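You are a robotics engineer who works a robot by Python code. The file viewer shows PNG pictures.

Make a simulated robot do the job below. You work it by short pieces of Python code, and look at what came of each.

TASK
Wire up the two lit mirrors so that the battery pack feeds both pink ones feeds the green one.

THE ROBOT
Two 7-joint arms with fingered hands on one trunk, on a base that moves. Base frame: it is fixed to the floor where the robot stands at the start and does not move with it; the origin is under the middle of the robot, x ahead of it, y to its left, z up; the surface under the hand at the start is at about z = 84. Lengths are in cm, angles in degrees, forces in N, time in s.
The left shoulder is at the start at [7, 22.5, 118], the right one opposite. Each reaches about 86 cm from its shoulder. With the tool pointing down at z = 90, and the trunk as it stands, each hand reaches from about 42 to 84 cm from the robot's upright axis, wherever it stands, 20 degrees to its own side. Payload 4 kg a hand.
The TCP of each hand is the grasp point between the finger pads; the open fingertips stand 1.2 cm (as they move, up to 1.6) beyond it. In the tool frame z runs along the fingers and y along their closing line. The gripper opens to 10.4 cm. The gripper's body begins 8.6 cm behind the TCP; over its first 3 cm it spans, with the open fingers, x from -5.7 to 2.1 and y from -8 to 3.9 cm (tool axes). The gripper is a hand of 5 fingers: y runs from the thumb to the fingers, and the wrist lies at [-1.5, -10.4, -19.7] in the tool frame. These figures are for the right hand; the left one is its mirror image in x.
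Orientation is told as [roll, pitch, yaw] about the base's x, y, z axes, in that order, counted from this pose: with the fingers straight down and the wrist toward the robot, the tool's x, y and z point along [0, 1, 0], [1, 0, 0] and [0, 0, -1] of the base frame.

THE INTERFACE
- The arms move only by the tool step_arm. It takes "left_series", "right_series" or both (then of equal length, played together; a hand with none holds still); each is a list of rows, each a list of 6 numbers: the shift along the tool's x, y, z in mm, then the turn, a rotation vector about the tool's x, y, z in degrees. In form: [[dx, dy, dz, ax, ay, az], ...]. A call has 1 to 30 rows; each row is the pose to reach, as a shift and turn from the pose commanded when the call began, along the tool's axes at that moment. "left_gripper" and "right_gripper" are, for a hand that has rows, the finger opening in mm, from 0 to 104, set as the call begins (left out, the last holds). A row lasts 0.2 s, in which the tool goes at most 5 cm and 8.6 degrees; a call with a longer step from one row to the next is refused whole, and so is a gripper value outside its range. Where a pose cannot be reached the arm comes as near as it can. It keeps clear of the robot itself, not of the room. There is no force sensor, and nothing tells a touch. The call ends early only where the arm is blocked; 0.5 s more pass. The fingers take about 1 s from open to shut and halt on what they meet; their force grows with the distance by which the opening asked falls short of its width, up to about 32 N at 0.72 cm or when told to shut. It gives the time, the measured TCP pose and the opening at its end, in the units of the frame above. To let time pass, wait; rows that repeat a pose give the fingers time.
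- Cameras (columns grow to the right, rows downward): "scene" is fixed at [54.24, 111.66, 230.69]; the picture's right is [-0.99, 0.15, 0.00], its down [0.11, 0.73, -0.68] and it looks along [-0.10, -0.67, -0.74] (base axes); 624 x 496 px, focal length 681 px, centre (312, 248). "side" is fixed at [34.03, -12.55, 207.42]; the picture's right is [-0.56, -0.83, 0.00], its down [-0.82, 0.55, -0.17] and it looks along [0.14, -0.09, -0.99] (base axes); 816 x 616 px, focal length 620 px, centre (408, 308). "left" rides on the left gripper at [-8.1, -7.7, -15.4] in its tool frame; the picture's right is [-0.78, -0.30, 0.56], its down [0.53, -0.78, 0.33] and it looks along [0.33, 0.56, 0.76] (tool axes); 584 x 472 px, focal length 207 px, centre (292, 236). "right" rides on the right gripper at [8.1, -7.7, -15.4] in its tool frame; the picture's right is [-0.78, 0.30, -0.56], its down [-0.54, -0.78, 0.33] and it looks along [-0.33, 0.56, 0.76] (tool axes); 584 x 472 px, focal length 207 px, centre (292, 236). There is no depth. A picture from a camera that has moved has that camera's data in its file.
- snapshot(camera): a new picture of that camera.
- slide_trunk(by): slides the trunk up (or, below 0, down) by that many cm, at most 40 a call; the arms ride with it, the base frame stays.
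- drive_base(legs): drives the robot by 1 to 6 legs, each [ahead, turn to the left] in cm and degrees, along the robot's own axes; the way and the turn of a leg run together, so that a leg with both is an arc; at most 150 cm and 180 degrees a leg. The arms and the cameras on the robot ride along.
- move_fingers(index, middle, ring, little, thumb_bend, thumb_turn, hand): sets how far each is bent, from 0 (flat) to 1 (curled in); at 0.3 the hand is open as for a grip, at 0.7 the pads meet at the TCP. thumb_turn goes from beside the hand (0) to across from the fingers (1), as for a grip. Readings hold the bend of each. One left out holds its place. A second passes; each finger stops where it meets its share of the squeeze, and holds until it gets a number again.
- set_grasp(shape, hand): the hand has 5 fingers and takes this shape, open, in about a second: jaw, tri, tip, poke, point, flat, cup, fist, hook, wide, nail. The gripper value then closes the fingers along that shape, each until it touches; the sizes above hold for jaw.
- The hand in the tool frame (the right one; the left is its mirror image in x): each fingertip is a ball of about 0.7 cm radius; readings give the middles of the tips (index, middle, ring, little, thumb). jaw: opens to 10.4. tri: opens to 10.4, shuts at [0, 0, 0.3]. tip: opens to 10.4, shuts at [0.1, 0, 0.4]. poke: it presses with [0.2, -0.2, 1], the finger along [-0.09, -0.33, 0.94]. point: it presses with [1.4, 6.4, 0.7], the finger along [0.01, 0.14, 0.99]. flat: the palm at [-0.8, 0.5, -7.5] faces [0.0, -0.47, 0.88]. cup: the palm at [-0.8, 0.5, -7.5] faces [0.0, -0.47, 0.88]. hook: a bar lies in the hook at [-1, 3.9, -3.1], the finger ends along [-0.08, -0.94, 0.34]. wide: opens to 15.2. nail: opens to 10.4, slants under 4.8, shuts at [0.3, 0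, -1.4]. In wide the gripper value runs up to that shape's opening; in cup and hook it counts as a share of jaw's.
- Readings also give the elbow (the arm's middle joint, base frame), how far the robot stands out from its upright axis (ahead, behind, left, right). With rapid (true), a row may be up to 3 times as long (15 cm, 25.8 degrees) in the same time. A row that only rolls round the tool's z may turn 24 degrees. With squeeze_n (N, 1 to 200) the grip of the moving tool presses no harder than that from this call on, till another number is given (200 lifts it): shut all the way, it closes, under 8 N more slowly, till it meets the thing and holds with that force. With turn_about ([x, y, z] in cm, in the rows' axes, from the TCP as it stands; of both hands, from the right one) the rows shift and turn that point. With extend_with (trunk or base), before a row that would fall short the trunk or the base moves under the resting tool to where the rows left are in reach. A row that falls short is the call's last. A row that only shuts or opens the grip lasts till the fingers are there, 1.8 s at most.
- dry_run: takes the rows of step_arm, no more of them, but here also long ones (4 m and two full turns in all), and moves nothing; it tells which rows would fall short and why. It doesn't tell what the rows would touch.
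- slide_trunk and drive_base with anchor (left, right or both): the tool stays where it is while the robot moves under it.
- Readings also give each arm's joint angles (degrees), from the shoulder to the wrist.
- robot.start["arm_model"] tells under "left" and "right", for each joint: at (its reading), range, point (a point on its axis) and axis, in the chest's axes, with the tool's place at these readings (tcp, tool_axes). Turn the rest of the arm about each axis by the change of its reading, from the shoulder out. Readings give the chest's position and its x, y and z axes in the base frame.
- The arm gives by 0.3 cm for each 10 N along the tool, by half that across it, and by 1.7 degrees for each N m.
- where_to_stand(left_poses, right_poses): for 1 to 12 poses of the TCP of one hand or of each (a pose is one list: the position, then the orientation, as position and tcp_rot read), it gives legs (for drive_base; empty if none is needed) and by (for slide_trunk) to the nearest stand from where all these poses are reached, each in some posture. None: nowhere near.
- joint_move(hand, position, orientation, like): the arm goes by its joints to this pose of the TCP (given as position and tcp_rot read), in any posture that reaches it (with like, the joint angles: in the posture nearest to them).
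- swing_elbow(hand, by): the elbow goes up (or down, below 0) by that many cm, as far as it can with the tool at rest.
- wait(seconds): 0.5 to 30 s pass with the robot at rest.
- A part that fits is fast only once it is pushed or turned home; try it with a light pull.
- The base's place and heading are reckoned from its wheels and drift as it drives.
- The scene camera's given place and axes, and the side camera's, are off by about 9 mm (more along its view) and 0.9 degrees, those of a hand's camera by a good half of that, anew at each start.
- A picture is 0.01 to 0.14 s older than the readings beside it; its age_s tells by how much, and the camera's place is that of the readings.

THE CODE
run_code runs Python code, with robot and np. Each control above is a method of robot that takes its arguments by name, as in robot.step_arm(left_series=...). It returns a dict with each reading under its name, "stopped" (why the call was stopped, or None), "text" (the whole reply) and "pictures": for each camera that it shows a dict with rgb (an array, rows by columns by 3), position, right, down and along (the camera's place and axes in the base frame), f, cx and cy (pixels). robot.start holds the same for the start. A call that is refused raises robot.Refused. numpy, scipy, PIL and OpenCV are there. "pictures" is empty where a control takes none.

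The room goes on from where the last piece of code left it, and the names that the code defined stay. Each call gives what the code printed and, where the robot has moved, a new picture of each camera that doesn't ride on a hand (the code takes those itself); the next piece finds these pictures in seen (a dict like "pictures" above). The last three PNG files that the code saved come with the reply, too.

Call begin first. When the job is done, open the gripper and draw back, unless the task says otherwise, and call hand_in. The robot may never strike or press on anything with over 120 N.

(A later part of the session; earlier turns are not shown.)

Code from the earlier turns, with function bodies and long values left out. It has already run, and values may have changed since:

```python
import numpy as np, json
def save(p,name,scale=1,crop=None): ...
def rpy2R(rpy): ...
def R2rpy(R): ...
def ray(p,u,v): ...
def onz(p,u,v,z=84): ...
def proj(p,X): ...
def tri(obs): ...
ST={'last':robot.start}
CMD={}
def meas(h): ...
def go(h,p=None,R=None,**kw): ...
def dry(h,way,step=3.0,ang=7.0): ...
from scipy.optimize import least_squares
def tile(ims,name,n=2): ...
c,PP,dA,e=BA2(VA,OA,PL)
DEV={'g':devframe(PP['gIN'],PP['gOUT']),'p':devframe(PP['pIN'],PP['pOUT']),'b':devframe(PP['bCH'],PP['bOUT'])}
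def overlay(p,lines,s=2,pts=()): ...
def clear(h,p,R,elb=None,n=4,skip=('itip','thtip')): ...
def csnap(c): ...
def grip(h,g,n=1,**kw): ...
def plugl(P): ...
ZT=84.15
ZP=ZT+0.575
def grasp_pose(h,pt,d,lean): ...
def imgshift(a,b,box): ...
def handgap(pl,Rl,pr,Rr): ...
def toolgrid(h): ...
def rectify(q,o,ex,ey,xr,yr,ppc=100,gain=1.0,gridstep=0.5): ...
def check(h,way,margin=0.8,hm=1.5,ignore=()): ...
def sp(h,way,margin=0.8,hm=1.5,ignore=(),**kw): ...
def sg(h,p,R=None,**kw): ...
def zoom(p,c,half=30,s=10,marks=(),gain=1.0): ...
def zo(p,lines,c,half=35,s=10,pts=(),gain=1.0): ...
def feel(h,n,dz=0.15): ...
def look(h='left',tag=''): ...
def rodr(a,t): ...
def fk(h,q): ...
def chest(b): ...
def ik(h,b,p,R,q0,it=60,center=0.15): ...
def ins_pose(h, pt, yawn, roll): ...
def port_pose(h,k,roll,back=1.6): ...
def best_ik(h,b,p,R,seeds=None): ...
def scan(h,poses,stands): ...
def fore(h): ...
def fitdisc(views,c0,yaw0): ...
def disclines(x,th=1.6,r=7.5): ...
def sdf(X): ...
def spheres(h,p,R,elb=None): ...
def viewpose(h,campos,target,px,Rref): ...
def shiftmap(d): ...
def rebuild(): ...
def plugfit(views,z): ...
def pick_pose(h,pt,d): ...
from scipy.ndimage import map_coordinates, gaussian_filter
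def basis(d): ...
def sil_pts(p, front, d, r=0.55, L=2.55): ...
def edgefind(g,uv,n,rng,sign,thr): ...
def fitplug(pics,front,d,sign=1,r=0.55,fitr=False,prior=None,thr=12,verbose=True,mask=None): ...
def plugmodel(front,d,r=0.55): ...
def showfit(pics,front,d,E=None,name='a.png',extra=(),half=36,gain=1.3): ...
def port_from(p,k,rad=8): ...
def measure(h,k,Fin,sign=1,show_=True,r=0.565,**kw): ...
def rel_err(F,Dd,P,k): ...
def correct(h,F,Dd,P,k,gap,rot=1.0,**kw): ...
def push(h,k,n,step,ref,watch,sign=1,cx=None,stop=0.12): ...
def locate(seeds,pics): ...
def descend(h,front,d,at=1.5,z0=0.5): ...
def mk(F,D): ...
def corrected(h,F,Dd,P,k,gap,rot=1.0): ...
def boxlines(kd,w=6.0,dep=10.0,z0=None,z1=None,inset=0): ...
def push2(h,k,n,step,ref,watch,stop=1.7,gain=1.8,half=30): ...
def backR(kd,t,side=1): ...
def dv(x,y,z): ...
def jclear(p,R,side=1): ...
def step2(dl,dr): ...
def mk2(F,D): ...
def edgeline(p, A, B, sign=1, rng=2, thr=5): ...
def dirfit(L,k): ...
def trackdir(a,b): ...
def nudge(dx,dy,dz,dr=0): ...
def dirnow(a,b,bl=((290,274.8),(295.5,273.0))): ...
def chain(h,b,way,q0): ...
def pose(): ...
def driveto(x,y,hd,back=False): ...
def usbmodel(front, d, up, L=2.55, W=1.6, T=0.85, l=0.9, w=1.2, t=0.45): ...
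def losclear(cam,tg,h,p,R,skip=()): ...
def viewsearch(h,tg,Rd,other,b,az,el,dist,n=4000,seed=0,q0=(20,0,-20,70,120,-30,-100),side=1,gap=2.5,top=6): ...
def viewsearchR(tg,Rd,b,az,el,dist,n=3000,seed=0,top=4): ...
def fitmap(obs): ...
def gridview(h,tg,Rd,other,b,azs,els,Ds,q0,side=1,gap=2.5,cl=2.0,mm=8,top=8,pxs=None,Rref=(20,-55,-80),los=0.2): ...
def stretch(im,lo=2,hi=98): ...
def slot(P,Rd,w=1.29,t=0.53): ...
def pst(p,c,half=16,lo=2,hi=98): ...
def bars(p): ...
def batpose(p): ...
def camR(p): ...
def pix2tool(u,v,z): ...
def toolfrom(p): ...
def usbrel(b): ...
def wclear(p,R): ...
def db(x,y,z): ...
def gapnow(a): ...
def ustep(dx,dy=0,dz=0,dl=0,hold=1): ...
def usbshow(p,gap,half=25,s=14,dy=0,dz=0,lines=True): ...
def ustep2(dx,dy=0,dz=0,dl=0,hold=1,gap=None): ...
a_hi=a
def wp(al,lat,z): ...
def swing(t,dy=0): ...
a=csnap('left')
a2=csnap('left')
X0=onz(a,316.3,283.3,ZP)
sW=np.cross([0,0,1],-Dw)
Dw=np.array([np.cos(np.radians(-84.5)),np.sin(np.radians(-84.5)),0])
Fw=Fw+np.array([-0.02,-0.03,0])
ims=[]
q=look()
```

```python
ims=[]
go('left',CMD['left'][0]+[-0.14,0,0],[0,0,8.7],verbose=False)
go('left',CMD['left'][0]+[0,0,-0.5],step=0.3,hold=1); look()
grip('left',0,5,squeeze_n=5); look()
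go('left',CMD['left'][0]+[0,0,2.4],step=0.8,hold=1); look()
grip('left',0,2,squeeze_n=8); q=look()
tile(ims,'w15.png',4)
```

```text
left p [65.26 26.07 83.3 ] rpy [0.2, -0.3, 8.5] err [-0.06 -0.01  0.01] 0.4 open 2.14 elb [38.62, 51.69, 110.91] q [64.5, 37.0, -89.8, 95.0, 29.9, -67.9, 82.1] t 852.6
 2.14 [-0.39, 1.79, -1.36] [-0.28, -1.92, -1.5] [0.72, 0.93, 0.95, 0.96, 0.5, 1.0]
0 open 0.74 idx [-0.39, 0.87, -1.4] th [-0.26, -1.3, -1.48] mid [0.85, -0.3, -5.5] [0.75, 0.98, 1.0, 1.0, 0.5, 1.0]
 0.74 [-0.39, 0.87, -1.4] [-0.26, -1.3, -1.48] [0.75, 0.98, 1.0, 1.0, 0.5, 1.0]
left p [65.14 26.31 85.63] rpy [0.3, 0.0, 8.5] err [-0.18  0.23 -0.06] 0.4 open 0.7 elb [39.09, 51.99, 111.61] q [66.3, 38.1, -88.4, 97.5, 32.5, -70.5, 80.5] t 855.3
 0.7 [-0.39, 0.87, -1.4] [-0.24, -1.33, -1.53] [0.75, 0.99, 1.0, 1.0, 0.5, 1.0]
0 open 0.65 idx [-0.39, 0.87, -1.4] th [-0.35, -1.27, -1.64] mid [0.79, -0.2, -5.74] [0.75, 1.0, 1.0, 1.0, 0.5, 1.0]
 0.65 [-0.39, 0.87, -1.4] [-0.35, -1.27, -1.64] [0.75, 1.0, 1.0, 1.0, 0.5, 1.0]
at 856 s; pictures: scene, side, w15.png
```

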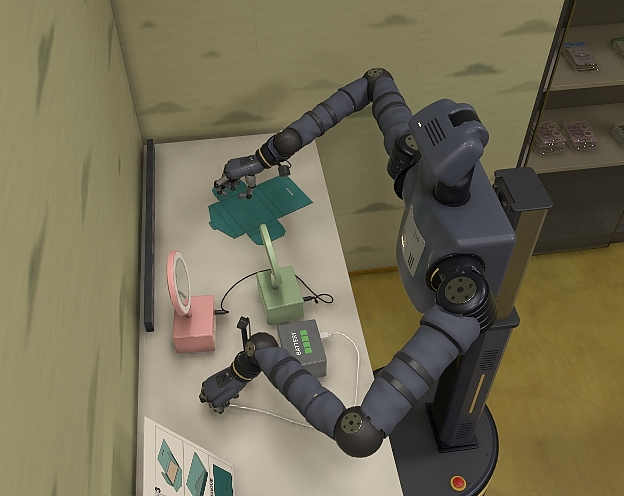

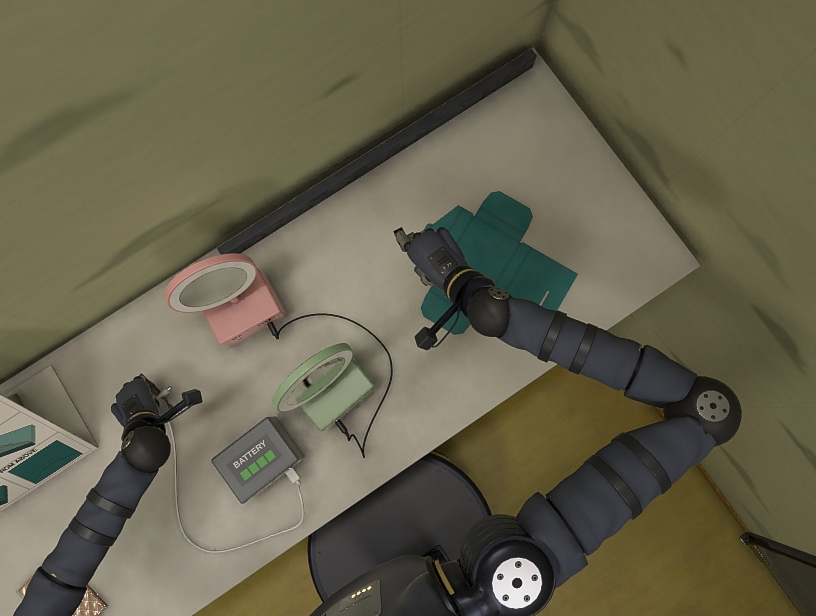

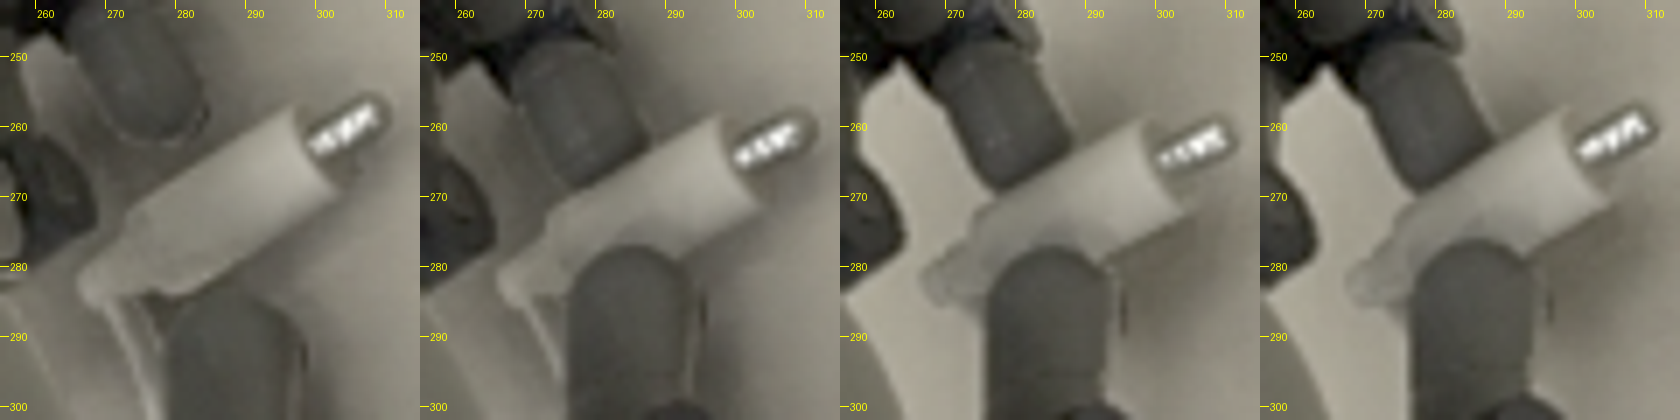

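```python
Rd=DEV['p'][1]; nn=Rd[:,0]; P=PP['pIN'].copy()
oth=[port_pose('left','pIN',-60,back=bk) for bk in (1.6,4.0)]
bb=list(pose())+[ST['last']['chest_position'][2] if 'chest_position' in ST['last'] else 123.4]
print(bb,[k for k in ST['last'] if 'chest' in k])
out=gridview('right',P,Rd,oth,bb,(55,62,70,78),(15,25,35),(17,20,23),[60,50,-80,100,40,-50,60],side=-1,gap=2.5,cl=2.0,mm=10,top=10,pxs=[(105,185),(130,260),(200,330),(180,130),(110,340)],Rref=(30,-40,20))
```

```text
[np.float64(5.81), np.float64(11.36), np.float64(-1.3), 123.4] ['chest position', 'chest axes']
[75.9 -3.6 91.6] [ -8. -53.  57.] [78. 15.] 20 (105, 185) (2.4, 'pdisc', 'i1') 13.8 53 [ 55.  35. -78.  55.  15.  38.  45.]
[74.1 -5.5 90. ] [  3. -40.  37.] [70. 25.] 20 (105, 185) (2.4, 'pbox', 'i2') 13.9 64 [ 58.  43. -83.  74.  25.  11.  46.]
[72.7 -6.5 86.8] [ 17. -32.  22.] [70. 25.] 20 (105, 185) (2.0, 'pbox', 'i2') 14.4 59 [ 59.  44. -88.  74.  37.   7.  50.]
[72.1 -3.4 91. ] [ 19. -37.  20.] [62. 35.] 20 (130, 260) (2.0, 'pdisc', 'i1') 11.1 62 [ 50.  44. -71.  82.  23.  -0.  57.]
[68.8 -5.1 86.3] [ 38. -18.  -6.] [62. 35.] 20 (130, 260) (2.3, 'table', 'th2') 11.2 56 [ 38.  44. -61.  88.  18. -17.  80.]
[75.6 -4.4 89.4] [  5. -38.  42.] [78. 25.] 20 (105, 185) (2.2, 'pbox', 'i2') 14.2 40 [  72.   37. -107.   61.   37.   25.   49.]
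[71.2 -7.2 89.1] [  7. -26.  21.] [62. 35.] 20 (105, 185) (2.5, 'gdisc', 'cam') 13.6 56 [ 54.  47. -76.  88.  27. -18.  51.]
[68.9 -7.9 86.4] [ 17. -18.   8.] [62. 35.] 20 (105, 185) (2.7, 'gdisc', 'cam') 13.6 54 [ 51.  48. -74.  90.  30. -24.  59.]
[71.5 -5.2 89.6] [ 48. -29. -17.] [62. 35.] 20 (110, 340) (2.3, 'gdisc', 'cam') 10.9 57 [ 24.  34. -40.  86.  -8. -10.  91.]
[70.4 -7.4 85.9] [ 19. -16.  14.] [70. 35.] 20 (105, 185) (2.4, 'table', 'th2') 14.1 63 [ 60.  46. -84.  81.  59. -15.  36.]
at 856 s; pictures: none, as the robot has not moved
```

```python
pv,Rv=out[1][1]+np.array([0,-0.6,0.2]),out[1][2]
wr=[(pv+[-3,-12,5],rpy2R([4,-35,25])),(pv+[-0.5,-4,1],Rv),(pv,Rv)]
print(check('right',wr)); dry('right',wr)
pI,RI=port_pose('left','pIN',-60,back=5.0)
wl=[(np.array([63,24,88.5]),[0,5,12]),(np.array([60.5,18,89.5]),[0,30,42]),(np.array([59.5,12,88.5]),[0,52,68]),(pI+[0,0,0.3],RI)]
print(pI,R2rpy(RI),check('left',wl,ignore=('table',))); dry('left',wl)
chain('left',bb[:3],[(p,R,123.4) for p,R in wl],ST['last']['left_joint angles'])
chain('right',bb[:3],[(p,R,123.4) for p,R in wr],ST['last']['right_joint angles'])
```

```text
((2.8, 'pbox', 'i2'), (np.float64(22.0), 'cam', 'cam'), np.True_)
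every row is in reach
right fingertips at the last pose, as now bent (base frame): [[74.6, -5.5, 92.7], [72.1, -9.0, 93.6], [72.5, -10.7, 93.9], [72.8, -11.9, 94.3], [71.9, -7.6, 90.0]]
[59.86  6.72 87.33] [ 0.   60.   83.15] ((1.7, 'pdisc', 'cam'), (np.float64(33.0), 'cam', 'cam'), np.True_)
every row is in reach
left fingertips at the last pose, as now bent (base frame): [[60.4, 8.4, 87.5], [59.6, 11.8, 90.7], [58.0, 12.4, 91.3], [56.8, 13.0, 91.6], [60.3, 7.5, 89.5]]
   [63. 24. 88.] [-0.  5. 12.] 123.4 err 0.0 m 36 [ 66.  36. -84.  99.  38. -79.  81.] [ 39.  51. 112.] [(6.0, 'table', 'i2'), (9.4, 'bbox', 'th2')]
   [60. 18. 90.] [ 0. 30. 42.] 123.4 err 0.0 m 29 [ 74.  25. -87.  84.  69. -86. 103.] [ 43.  45. 115.] [(2.8, 'pdisc', 'cam'), (5.1, 'table', 'i2')]
   [60. 12. 88.] [-0. 52. 68.] 123.4 err 0.0 m 37 [ 67.  25. -80.  79.  82. -78. 121.] [ 42.  45. 112.] [(2.4, 'table', 'i2'), (2.8, 'pdisc', 'cam')]
   [60.  7. 88.] [ 0. 60. 83.] 123.4 err 0.0 m 36 [ 59.  21. -72.  80.  76. -73. 136.] [ 41.  43. 108.] [(0.9, 'table', 'i2'), (2.8, 'pdisc', 'cam')]
   [ 71. -18.  95.] [  4. -35.  25.] 123.4 err 0.0 m 57 [ 62.  62. -83.  87.   0.   3.  80.] [ 27. -40. 116.] [(5.7, 'gdisc', 'cam'), (9.9, 'wall', 'i2')]
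   [ 74. -10.  91.] [  3. -40.  37.] 123.4 err 0.0 m 70 [ 53.  48. -73.  74.  -6.  14.  74.] [ 31. -35. 110.] [(4.7, 'gdisc', 'cam'), (5.7, 'table', 'th2')]
   [74. -6. 90.] [  3. -40.  37.] 123.4 err 0.0 m 66 [ 52.  43. -73.  74.  -6.  10.  72.] [ 32. -33. 108.] [(2.8, 'pbox', 'i2'), (3.9, 'gdisc', 'cam')]
at 856 s; pictures: scene, side
```

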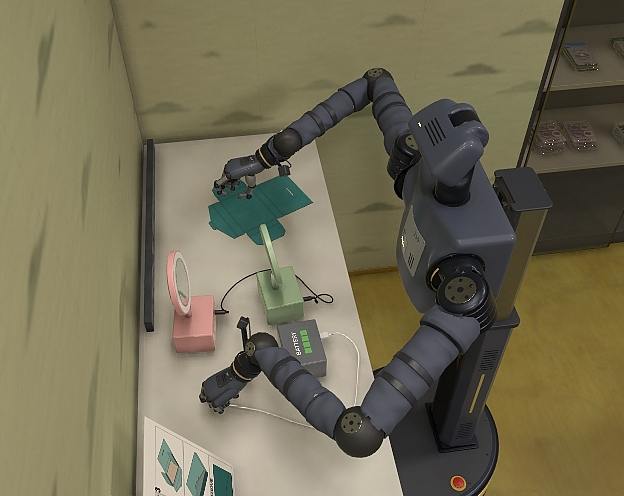

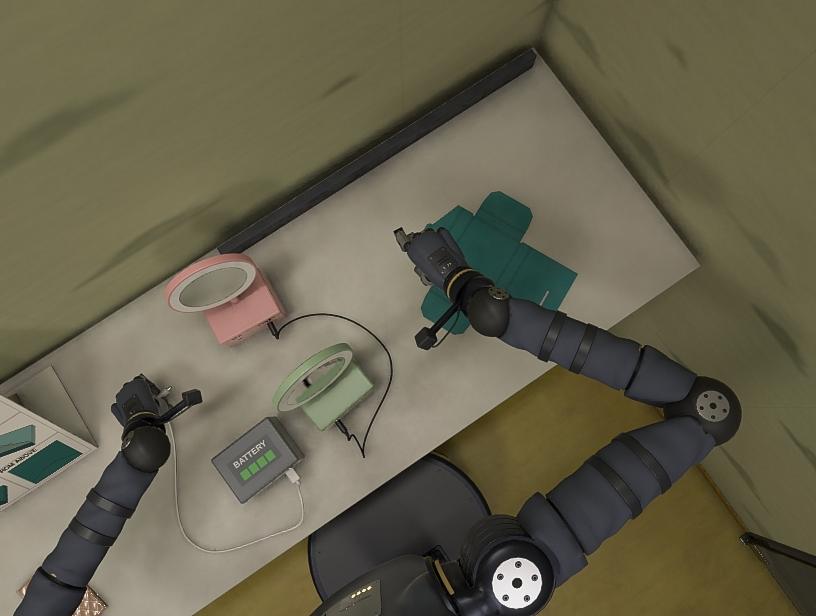

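```python
def disclines(kd):
    o,Rd_=DEV[kd]; t=np.linspace(0,2*np.pi,61); Q=rodr([0,1,0],np.radians(6))
    return [o+(np.stack([0*t+x,7.5*np.cos(t),7.5*np.sin(t)],1)@Q.T+[6.8,0,16.6])@Rd_.T for x in (-0.8,0.8)]
sp('right',wr[:1]); b1=csnap('right')
sp('right',wr[1:],hold=2,step=2); b=csnap('right'); print(fore('right'))
L=boxlines('p',6.3)+disclines('p')+disclines('g')
overlay(b,L,2,pts=list(PP.values())).save('ob.png'); overlay(a_hi,L,2,pts=list(PP.values())).save('oa.png')
for ro in (-55,-60,-65): print(ro,clear('left',*port_pose('left','pIN',ro,back=1.5),n=6))
```

```text
right p [ 71.06 -18.08  95.  ] rpy [4.0, -35.1, 25.0] err [-0.01  0.04 -0.17] 0.1 open 2.91 elb [26.9, -39.73, 115.03] q [63.7, 62.8, -84.6, 88.3, -0.9, 2.7, 81.7] t 857.9
right p [74.04 -6.11 90.23] rpy [2.7, -39.6, 36.8] err [-0.03  0.01  0.06] 0.2 open 2.91 elb [32.85, -33.03, 108.47] q [54.0, 44.4, -74.8, 75.5, -3.7, 9.6, 71.3] t 860.1
[(9.1, 'gdisc'), (10.7, 'table')]
-55 [(0.6, 'pbox', 'i2'), (0.8, 'pdisc', 'cam'), (0.9, 'table', 'i2'), (6.5, 'pstem', 'th2'), (7.7, 'wall', 'cam'), (9.3, 'bbox', 'palmL')]
-60 [(0.5, 'pbox', 'i2'), (0.6, 'table', 'i2'), (2.2, 'pdisc', 'cam'), (6.6, 'pstem', 'th2'), (7.5, 'wall', 'cam'), (9.3, 'bbox', 'palmL')]
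-65 [(0.3, 'table', 'i2'), (0.5, 'pbox', 'i2'), (3.5, 'pdisc', 'cam'), (6.7, 'pstem', 'th2'), (7.4, 'wall', 'cam'), (9.3, 'bbox', 'palmL')]
at 860 s; pictures: scene, side, ob.png, oa.png
```

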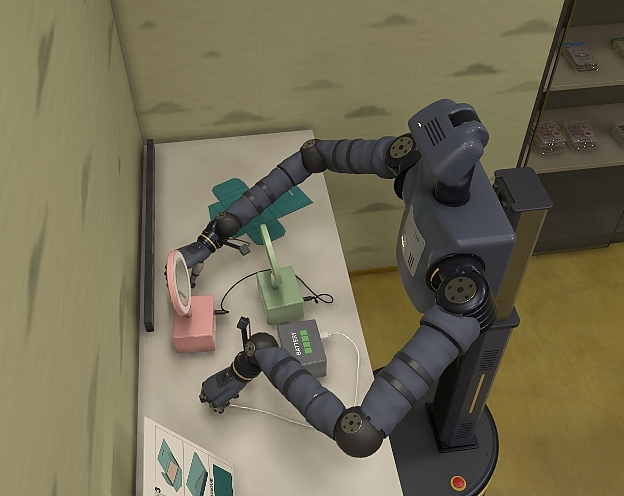

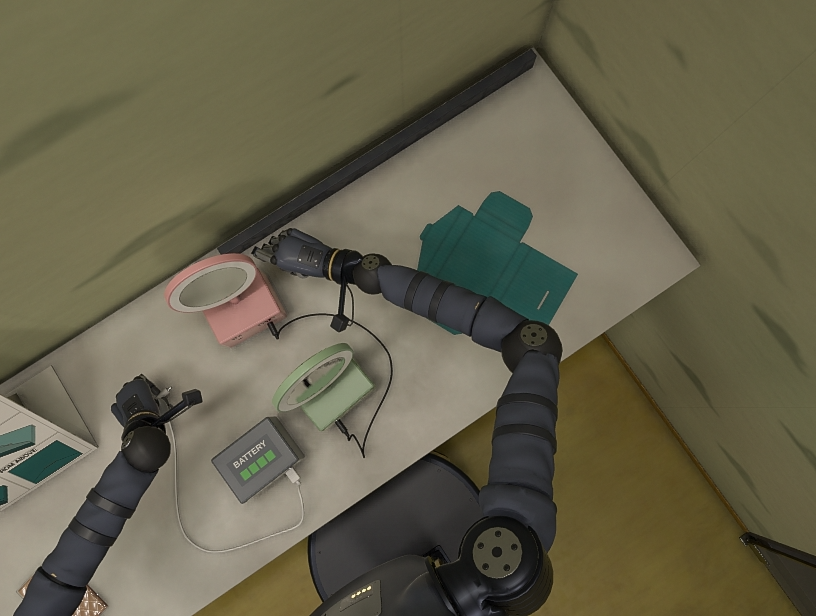

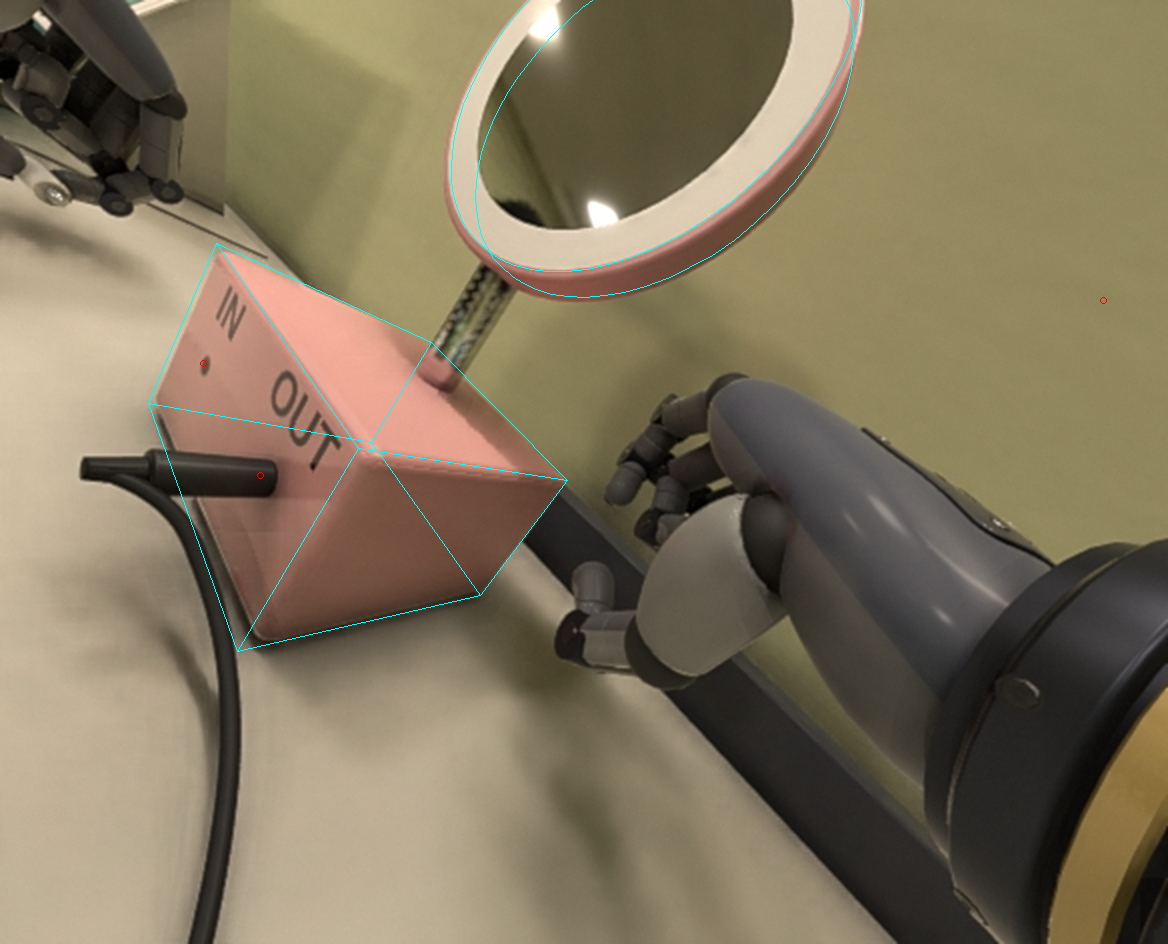

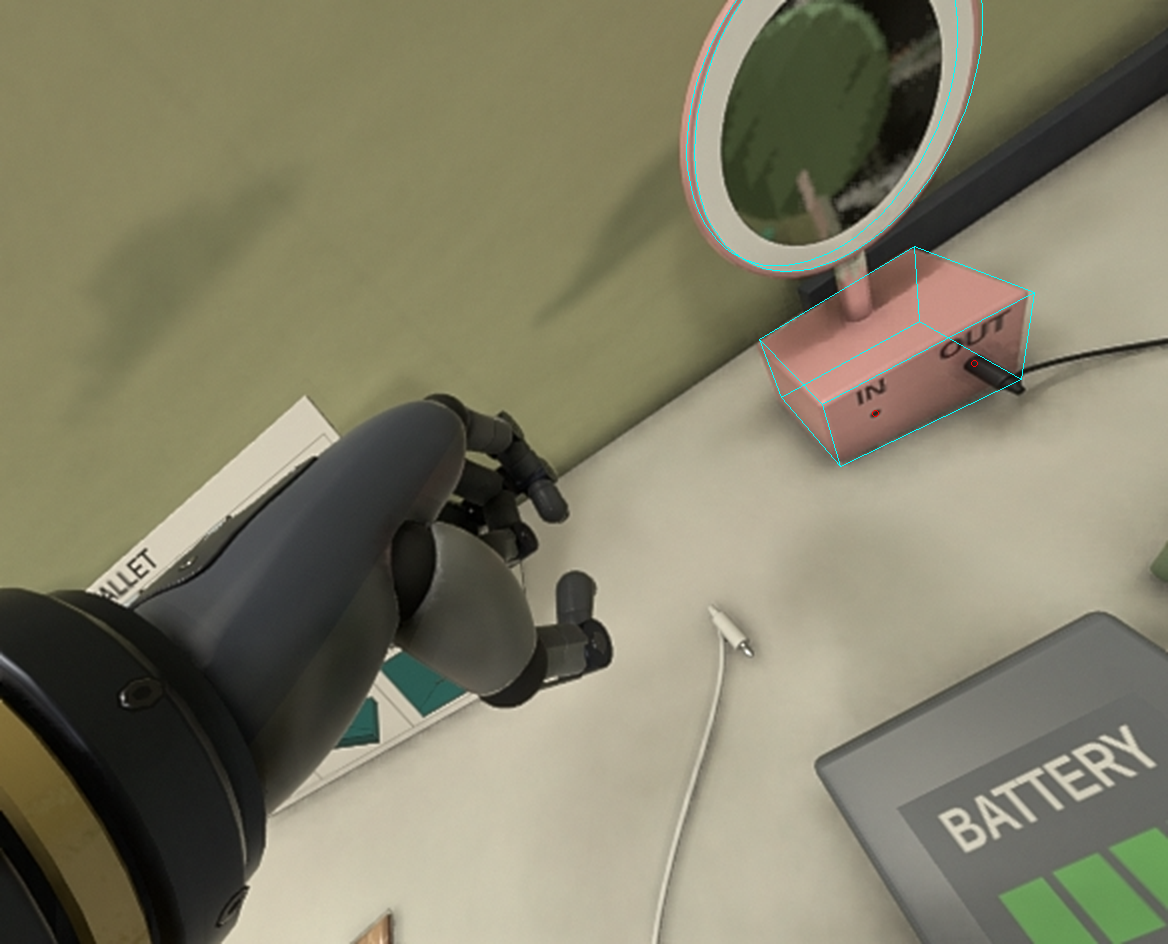

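```python
b0r=b
ims=[]
sp('left',[(np.array([62,25,88.5]),[0,5,12]),(np.array([58.5,20.5,89.5]),[0,28,38])],step=1.5,ang=5,hold=1); l1=look()
pI,RI=port_pose('left','pIN',-62,back=5.5)
sp('left',[(np.array([57.5,14,88.8]),[0,52,66]),(pI+[0,0,0.3],RI)],step=1.5,ang=5,hold=2,ignore=('table',)); l2=look()
b=csnap('right')
tile(ims+[zoom(b,(70,180),52,4,gain=1.2)],'w16.png',3); save(l1,'ua.png'); save(l2,'ua2.png')
```

```text
left p [58.46 20.6  89.52] rpy [0.1, 28.1, 38.0] err [-0.04  0.1   0.02] 0.1 open 0.62 elb [41.46, 48.02, 111.72] q [68.1, 30.3, -78.1, 93.0, 62.4, -92.9, 99.4] t 862.5
 0.62 [-0.43, 0.86, -1.41] [-0.41, -1.3, -1.39] [0.75, 1.0, 1.0, 1.0, 0.5, 1.0]
left p [59.41  6.7  87.74] rpy [-0.4, 61.8, 82.7] err [ 0.05 -0.05  0.08] 0.3 open 0.62 elb [39.62, 43.29, 104.72] q [53.9, 20.8, -64.5, 82.6, 72.3, -76.8, 135.7] t 866.0
 0.62 [-0.43, 0.86, -1.41] [-0.41, -1.3, -1.39] [0.75, 1.0, 1.0, 1.0, 0.5, 1.0]
at 866 s; pictures: scene, side, w16.png, ua.png, ua2.png
```

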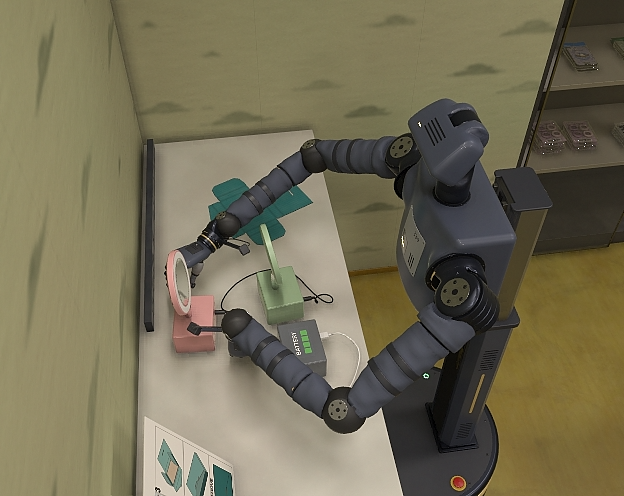

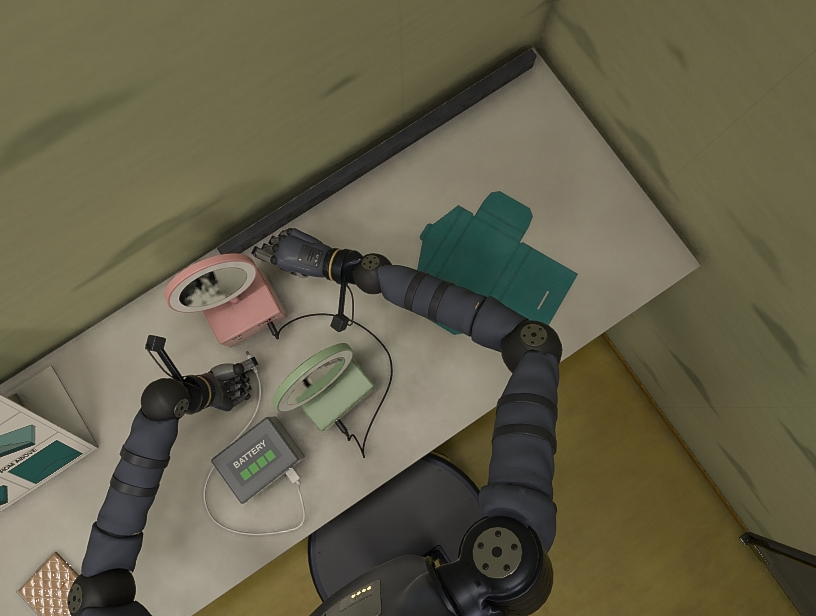

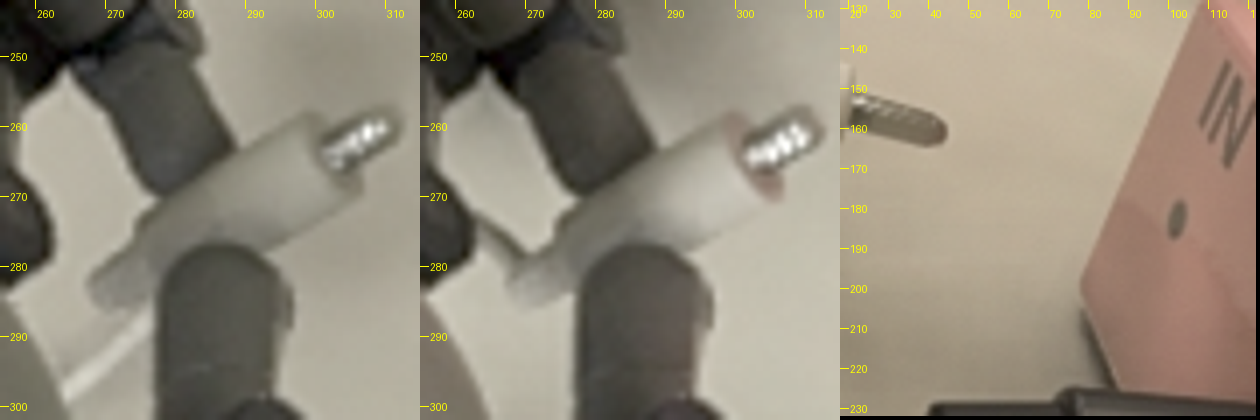

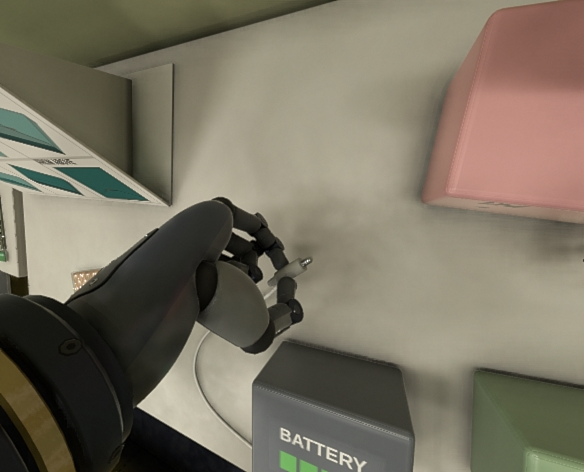

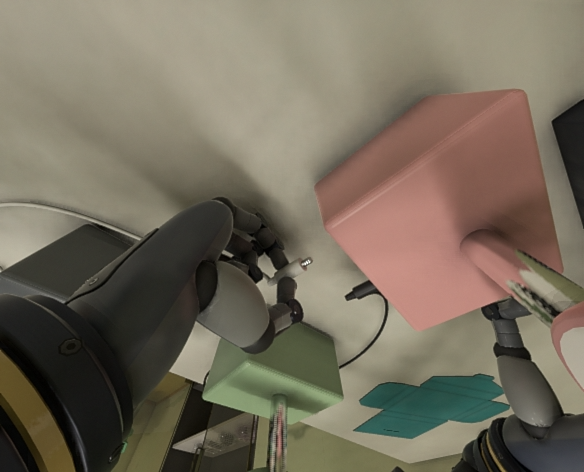

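```python
grip('left',0,2,squeeze_n=12)
pI,RI=port_pose('left','pIN',-62,back=3.5)
sg('left',pI+[0,0,0.1],RI,step=0.8,hold=2,ignore=('table',))
a=csnap('right'); b=csnap('left')
tile([zoom(a,(60,178),50,7,gain=1.2),zoom(b,(292,268),32,11,gain=1.2)],'w17.png',2)
Pn,ub=port_from(a,'pIN'); print(Pn,ub,PP['pIN'])
print(locate({'pIN':[(0,102,182.5,7),(1,437.5,206.5,5)]},[a,a_hi]))
```

```text
0 open 0.62 idx [-0.43, 0.86, -1.41] th [-0.41, -1.3, -1.39] mid [0.8, -0.17, -5.92] [0.75, 1.0, 1.0, 1.0, 0.5, 1.0]
left p [61.24  6.53 87.59] rpy [-0.3, 61.8, 82.8] err [-0.1   0.02  0.13] 0.3 open 0.61 elb [40.26, 42.28, 104.92] q [55.2, 18.5, -64.0, 77.0, 73.0, -76.7, 132.4] t 867.6
[65.25  6.92 88.18] [102.35 182.1 ] [65.27  7.08 88.08]
pIN [65.3   7.07 88.08] [ 0.03 -0.01 -0.  ] [array([-0.5,  0.1]), array([-0.1, -0.2])]
{'pIN': array([65.3 ,  7.07, 88.08])}
at 868 s; pictures: scene, side, w17.png
```

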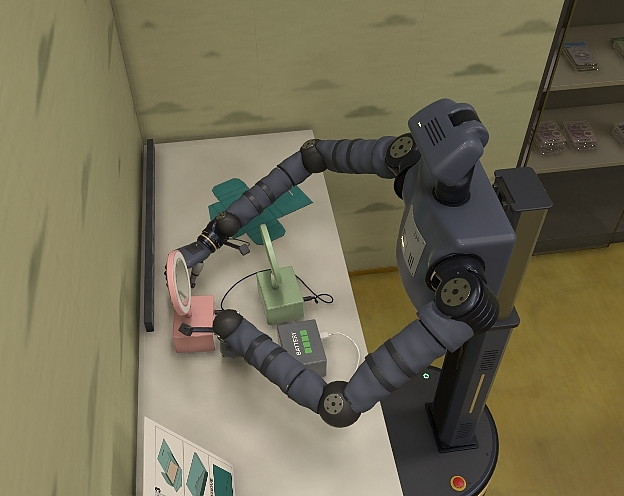

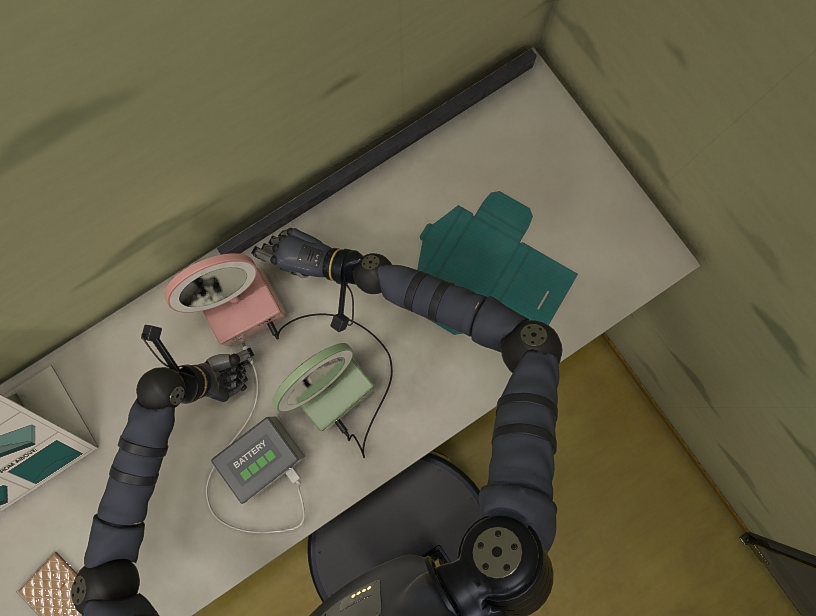

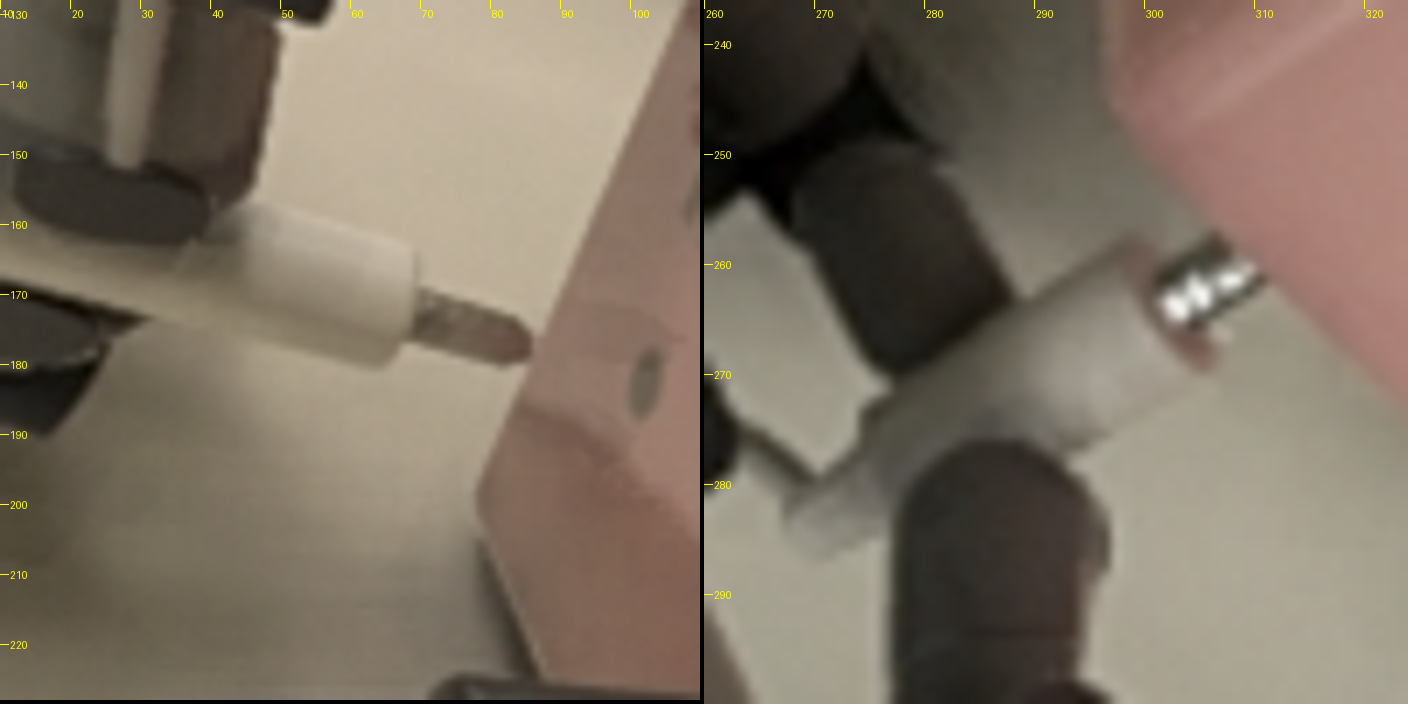

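```python
def fitfree(pics,F,D,segs,iters=(2.0,1.3,1.0),prior=0.3):
    # sign-free edge fit; segs: per picture list of (radius,t0,t1,side) with t along the axis from the front
    F=np.array(F,float); D=np.array(D,float)/np.linalg.norm(D); F0=F.copy(); D0=D.copy()
    G=[np.stack([gaussian_filter(p['rgb'][...,c].astype(float),0.5) for c in range(3)],-1) for p in pics]
    def pts(p,F,D,r,t0,t1,side):
        t=np.linspace(t0,t1,max(4,int(abs(t1-t0)*10)))[:,None]; C=F+t*D; v=np.array(p['position'])-F; v=v-D*(v@D); L=np.linalg.norm(v); v/=L; s=np.cross(D,v)
        return C+r*(side*s*np.sqrt(1-(r/L)**2)+v*r/L),C
    for rng in iters:
        TG=[]
        for p,g,sg_ in zip(pics,G,segs):
            for sgm in sg_:
                X,C=pts(p,F,D,*sgm); uv=proj(p,X); t=uv[-1]-uv[0]; t/=np.linalg.norm(t); n=np.array([t[1],-t[0]]); ss=np.arange(-rng-0.5,rng+0.51,0.1)
                Q=uv[:,None]+ss[None,:,None]*n-0.5; I=np.stack([map_coordinates(g[...,c],[Q[...,1],Q[...,0]],order=3) for c in range(3)],-1)
                m=np.linalg.norm(I[:,10:]-I[:,:-10],axis=-1); j=m.argmax(1); ok=(j>0)&(j<m.shape[1]-1)&(m.max(1)>6)
                TG.append((p,sgm,uv+ss[j+5][:,None]*n,n,ok,np.clip(m.max(1)/20,0.4,1.2)))
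        bs=basis(D)
        def un(x): return F+x[0]*bs[1]+x[1]*bs[2],(lambda v:v/np.linalg.norm(v))(D+x[2]*bs[1]+x[3]*bs[2])
        def f(x):
            F_,D_=un(x); res=[]
            for p,sgm,tg,n,ok,w in TG:
                r=sgm[0]+(x[4] if sgm[0]>0.5 else x[5]); res+=list((((proj(p,pts(p,F_,D_,r,*sgm[1:])[0])-tg)@n)*w)[ok]/0.25)
            return np.r_[res,(F_-F0)/prior,(D_-D0)/0.3,x[4:]/0.04]
        s=least_squares(f,np.zeros(6),loss='cauchy'); F,D=un(s.x)
    print('dr',s.x[4:].round(3),'med px',(np.median(np.abs(s.fun[:-8]))*0.25).round(2),[int(t[4].sum()) for t in TG])
    return F,D,[np.concatenate([t[2][t[4]] for t in TG if t[0] is p]) for p in pics]
Ft,e=tri([(a,66.5,171.8),(b,302.3,263.8)]); print(Ft,e)
SEG=[[(0.565,-1.05,-0.15,1),(0.565,-1.05,-0.15,-1),(0.275,0.2,0.75,1),(0.275,0.2,0.75,-1)],[(0.565,-0.95,-0.15,1),(0.565,-0.95,-0.15,-1),(0.275,0.35,0.6,1),(0.275,0.35,0.6,-1)]]
F,D,E=fitfree([a,b],Ft,nn,SEG); P=np.array([65.3,7.06,88.09]); PP['pIN']=P.copy()
rel_err(F,D,P,'pIN'); showfit([a,b],F,D,E,name='w18.png',extra=[P])
```

```text
[63.37  7.15 88.28] [array([-1.6, -0.8]), array([ 0.9, -0.4])]
dr [ 0.03 -0.02] med px 0.1 [6, 7, 5, 5, 7, 7, 1, 3]
tip rel port (axial,left,up) [-0.93 -0.17  0.1 ] yaw err -1.3 pitch -2.4
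at 868 s; pictures: w18.png
```

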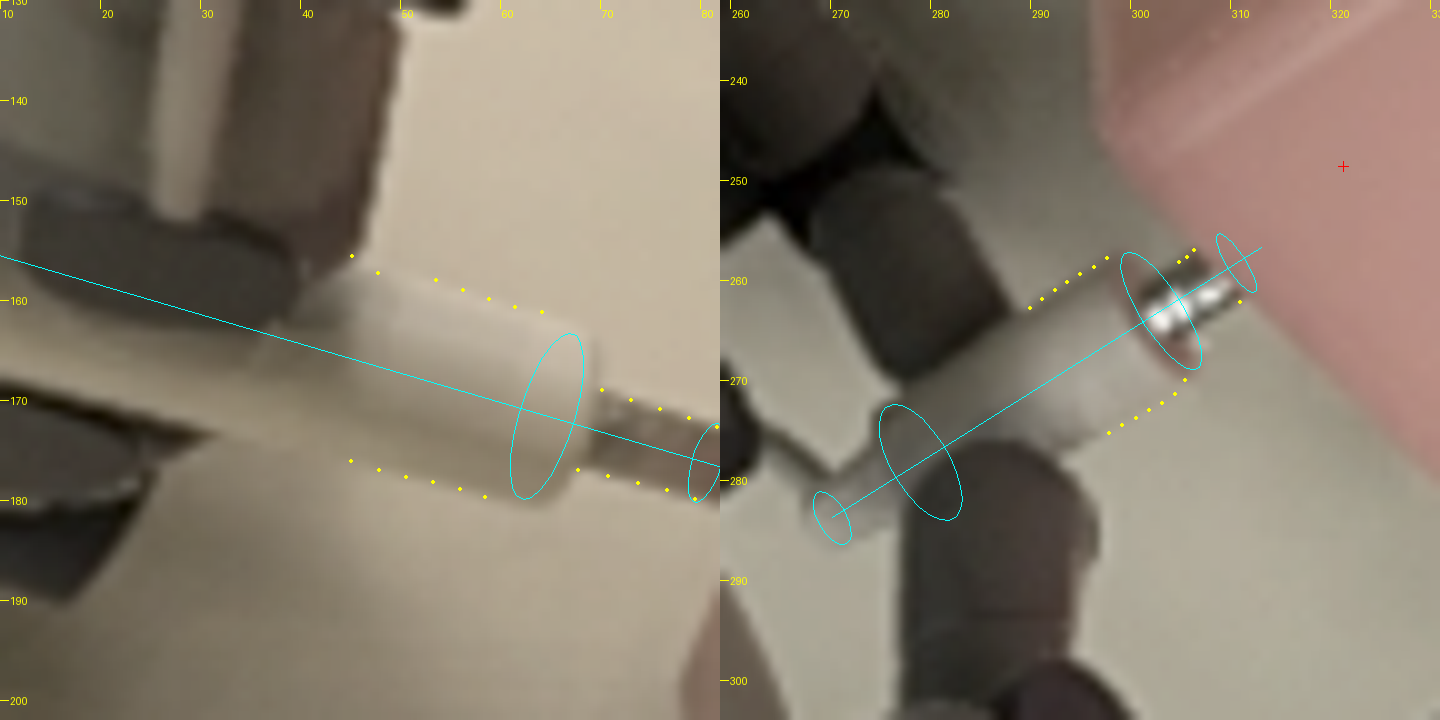

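```python
o,Rd=DEV['p']
def edgecol(p,A,B,rng=3,n=20):
    g=np.stack([gaussian_filter(p['rgb'][...,c].astype(float),0.5) for c in range(3)],-1); ch=g[...,0]-g[...,1]
    A=np.array(A);B=np.array(B); t=(B-A)/np.linalg.norm(B-A); nrm=np.array([t[1],-t[0]]); s=np.linspace(0,1,n); uv=A+s[:,None]*(B-A); ss=np.arange(-rng-0.5,rng+0.51,0.1)
    Q=uv[:,None]+ss[None,:,None]*nrm-0.5; I=map_coordinates(ch,[Q[...,1],Q[...,0]],order=3); m=np.abs(I[:,10:]-I[:,:-10]); e=ss[m.argmax(1)+5]
    c=np.polyfit(s,e,1); return A+nrm*c[1],B+nrm*(c[0]+c[1]),np.std(e-np.polyval(c,s))
for pic in (b,l2):
    for (q0,q1) in (([0.1,5,3.4],[0.1,-5,3.4]),):
        A_,B_,sd=edgecol(pic,proj(pic,o+Rd@q0),proj(pic,o+Rd@q1),rng=5); XA,XB=onz(pic,*A_,ZT+7.3),onz(pic,*B_,ZT+7.3); v=XA-XB
        print(A_,B_,sd,Rd.T@(XA-o),Rd.T@(XB-o),'yaw',np.degrees(np.arctan2(-v[0],v[1])))
print('map yaw',np.degrees(np.arctan2(Rd[1,0],Rd[0,0])))
```

```text
[311.76 261.77] [387.17 335.09] 0.20684798820767772 [0.08 4.96 3.35] [ 0.3  -4.96  3.35] yaw -5.623215081536409
[338.85 245.09] [409.47 324.53] 0.19178426162623075 [0.02 4.95 3.35] [ 0.25 -5.01  3.35] yaw -5.54176019586667
map yaw -6.848985236676949
at 868 s; pictures: none, as the robot has not moved
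```

```python
yw=np.radians(-5.7); PP['pOUT']=P+6.4*np.array([np.sin(yw),-np.cos(yw),0]); rebuild(); Rd=DEV['p'][1]; nn=Rd[:,0]
pos,R=meas('left'); FinW=[R.T@(F-pos),R.T@D]; print(FinW)
pc,Rc_=corrected('left',F,D,P,'pIN',0.35); print(clear('left',pc,Rc_,n=5))
correct('left',F,D,P,'pIN',0.35)
def meas2(name='w19.png',segs=None):
    a=csnap('right'); b=csnap('left'); pos,R=toolL(b)
    F,D,E=fitfree([a,b],pos+R@FinW[0],R@FinW[1],segs or SEG); rel_err(F,D,P,'pIN'); showfit([a,b],F,D,E,name=name,extra=[P]); return a,b,F,D
def toolL(b): return meas('left')
SEG=[[(0.565,-1.05,-0.15,1),(0.565,-1.05,-0.15,-1),(0.275,0.2,0.75,1),(0.275,0.2,0.75,-1)],[(0.565,-0.95,-0.3,1),(0.565,-0.95,-0.3,-1)]]
a,b,F,D=meas2()
```

```text
[array([-2.04, -0.15, -1.07]), array([-1.  ,  0.03,  0.04])]
[(0.3, 'table', 'i2'), (1.9, 'pbox', 'i2'), (3.1, 'pdisc', 'cam'), (7.5, 'bbox', 'palmL'), (8.2, 'pstem', 'th2')]
left p [62.04  6.55 87.25] rpy [-5.3, 61.9, 80.7] err [0.05 0.08 0.01] 0.2 open 0.61 elb [39.8, 42.51, 104.97] q [54.3, 19.1, -64.1, 78.3, 70.2, -74.2, 134.7] t 868.7
dr [ 0.01 -0.01] med px 0.11 [9, 5, 5, 4, 6, 6]
tip rel port (axial,left,up) [-0.15  0.05 -0.03] yaw err -2.8 pitch 3.5
at 869 s; pictures: scene, side, w19.png
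```

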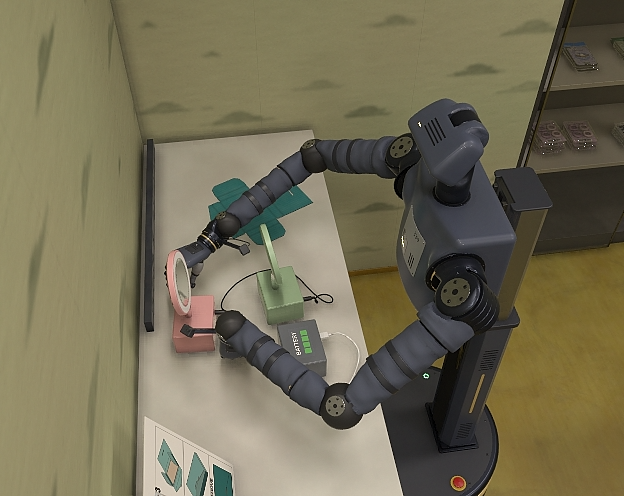

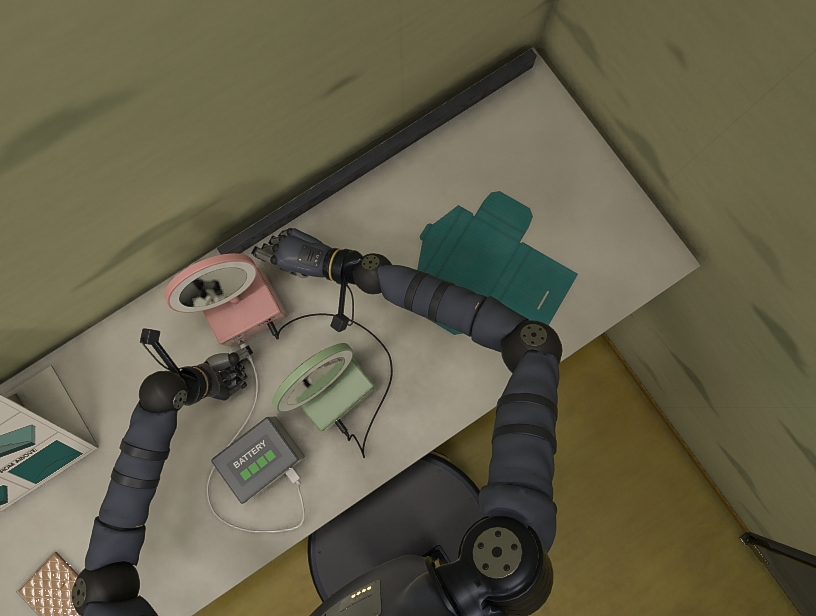

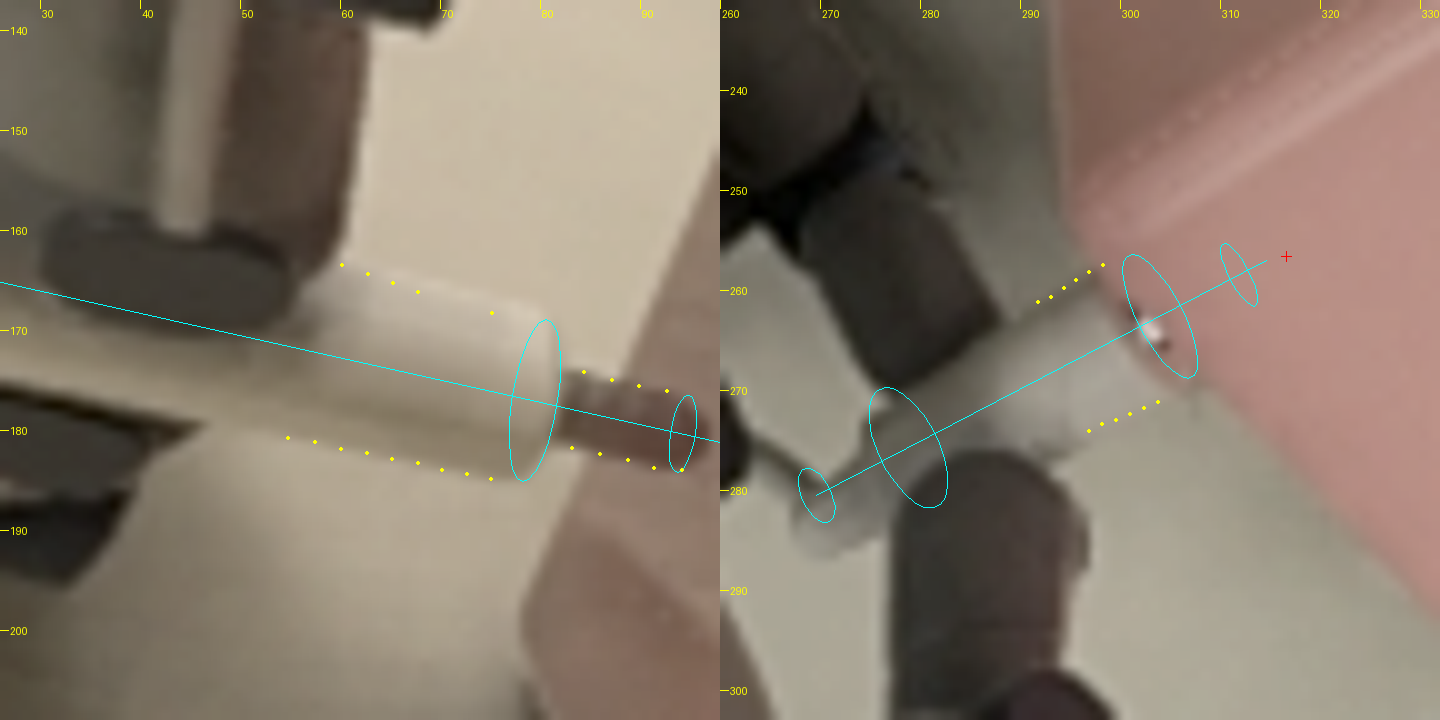

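```python
SEG=[[(0.565,-1.05,-0.15,1),(0.565,-1.05,-0.15,-1),(0.275,0.2,0.7,1),(0.275,0.2,0.7,-1)],[(0.565,-1.0,-0.4,1),(0.565,-1.0,-0.4,-1)]]
pos,R=meas('left'); F1,D1=pos+R@FinW[0],R@FinW[1]
rel_err(F1,D1,P,'pIN')
# right-view constraint: plane through the camera containing the axis
def axisplane(p,A,B): 
    m=np.cross(ray(p,*A)[1],ray(p,*B)[1]); return m/np.linalg.norm(m)
mL=axisplane(b,(302.4,263.6),(269.8,283.2))
e1=edgeline(a,(47,179.3),(76,185),sign=-1,thr=4); e2=edgeline(a,(26,175.6),(44,179),sign=1,thr=4); print(e1[1:],e2[1:])
e3=edgeline(a,(83,174),(93,176.2),sign=1,thr=4); e4=edgeline(a,(82,181.5),(92,183.6),sign=-1,thr=4); print(e3[1:],e4[1:])
mlow=axisplane(a,e2[1],e1[2])
for nm,m in (('low long',mlow),('low',e1[0]),('pin top',e3[0]),('pin low',e4[0])):
    d=np.cross(m,mL); d/=np.linalg.norm(d); d*=np.sign(d@nn); dd=Rd.T@d; print(nm,np.degrees([np.arctan2(dd[1],dd[0]),np.arcsin(dd[2])]).round(1))
Fi=P-1.3*nn
tile([zo(a,plugmodel(Fi,nn,0.565),Fi-0.8*nn,45,8,pts=[P],gain=1.3),zo(b,plugmodel(Fi,nn,0.565),Fi-0.8*nn,36,10,pts=[P],gain=1.3)],'w20.png',2)
```

```text
tip rel port (axial,left,up) [-0.2   0.07 -0.12] yaw err -0.1 pitch -0.1
(array([ 46.99, 179.34]), array([ 76.  , 184.97]), np.float64(0.29785596228739103)) (array([ 26.08, 175.15]), array([ 44.  , 178.98]), np.float64(0.07013481838969807))
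(array([ 83.01, 173.94]), array([ 92.99, 176.25]), np.float64(0.13349520194781822)) (array([ 82.  , 181.51]), array([ 91.95, 183.84]), np.float64(0.10091564617176735))
low long [0. 2.]
low [0.1 2.1]
pin top [0.2 2.2]
pin low [-1.   0.5]
at 869 s; pictures: w20.png
```

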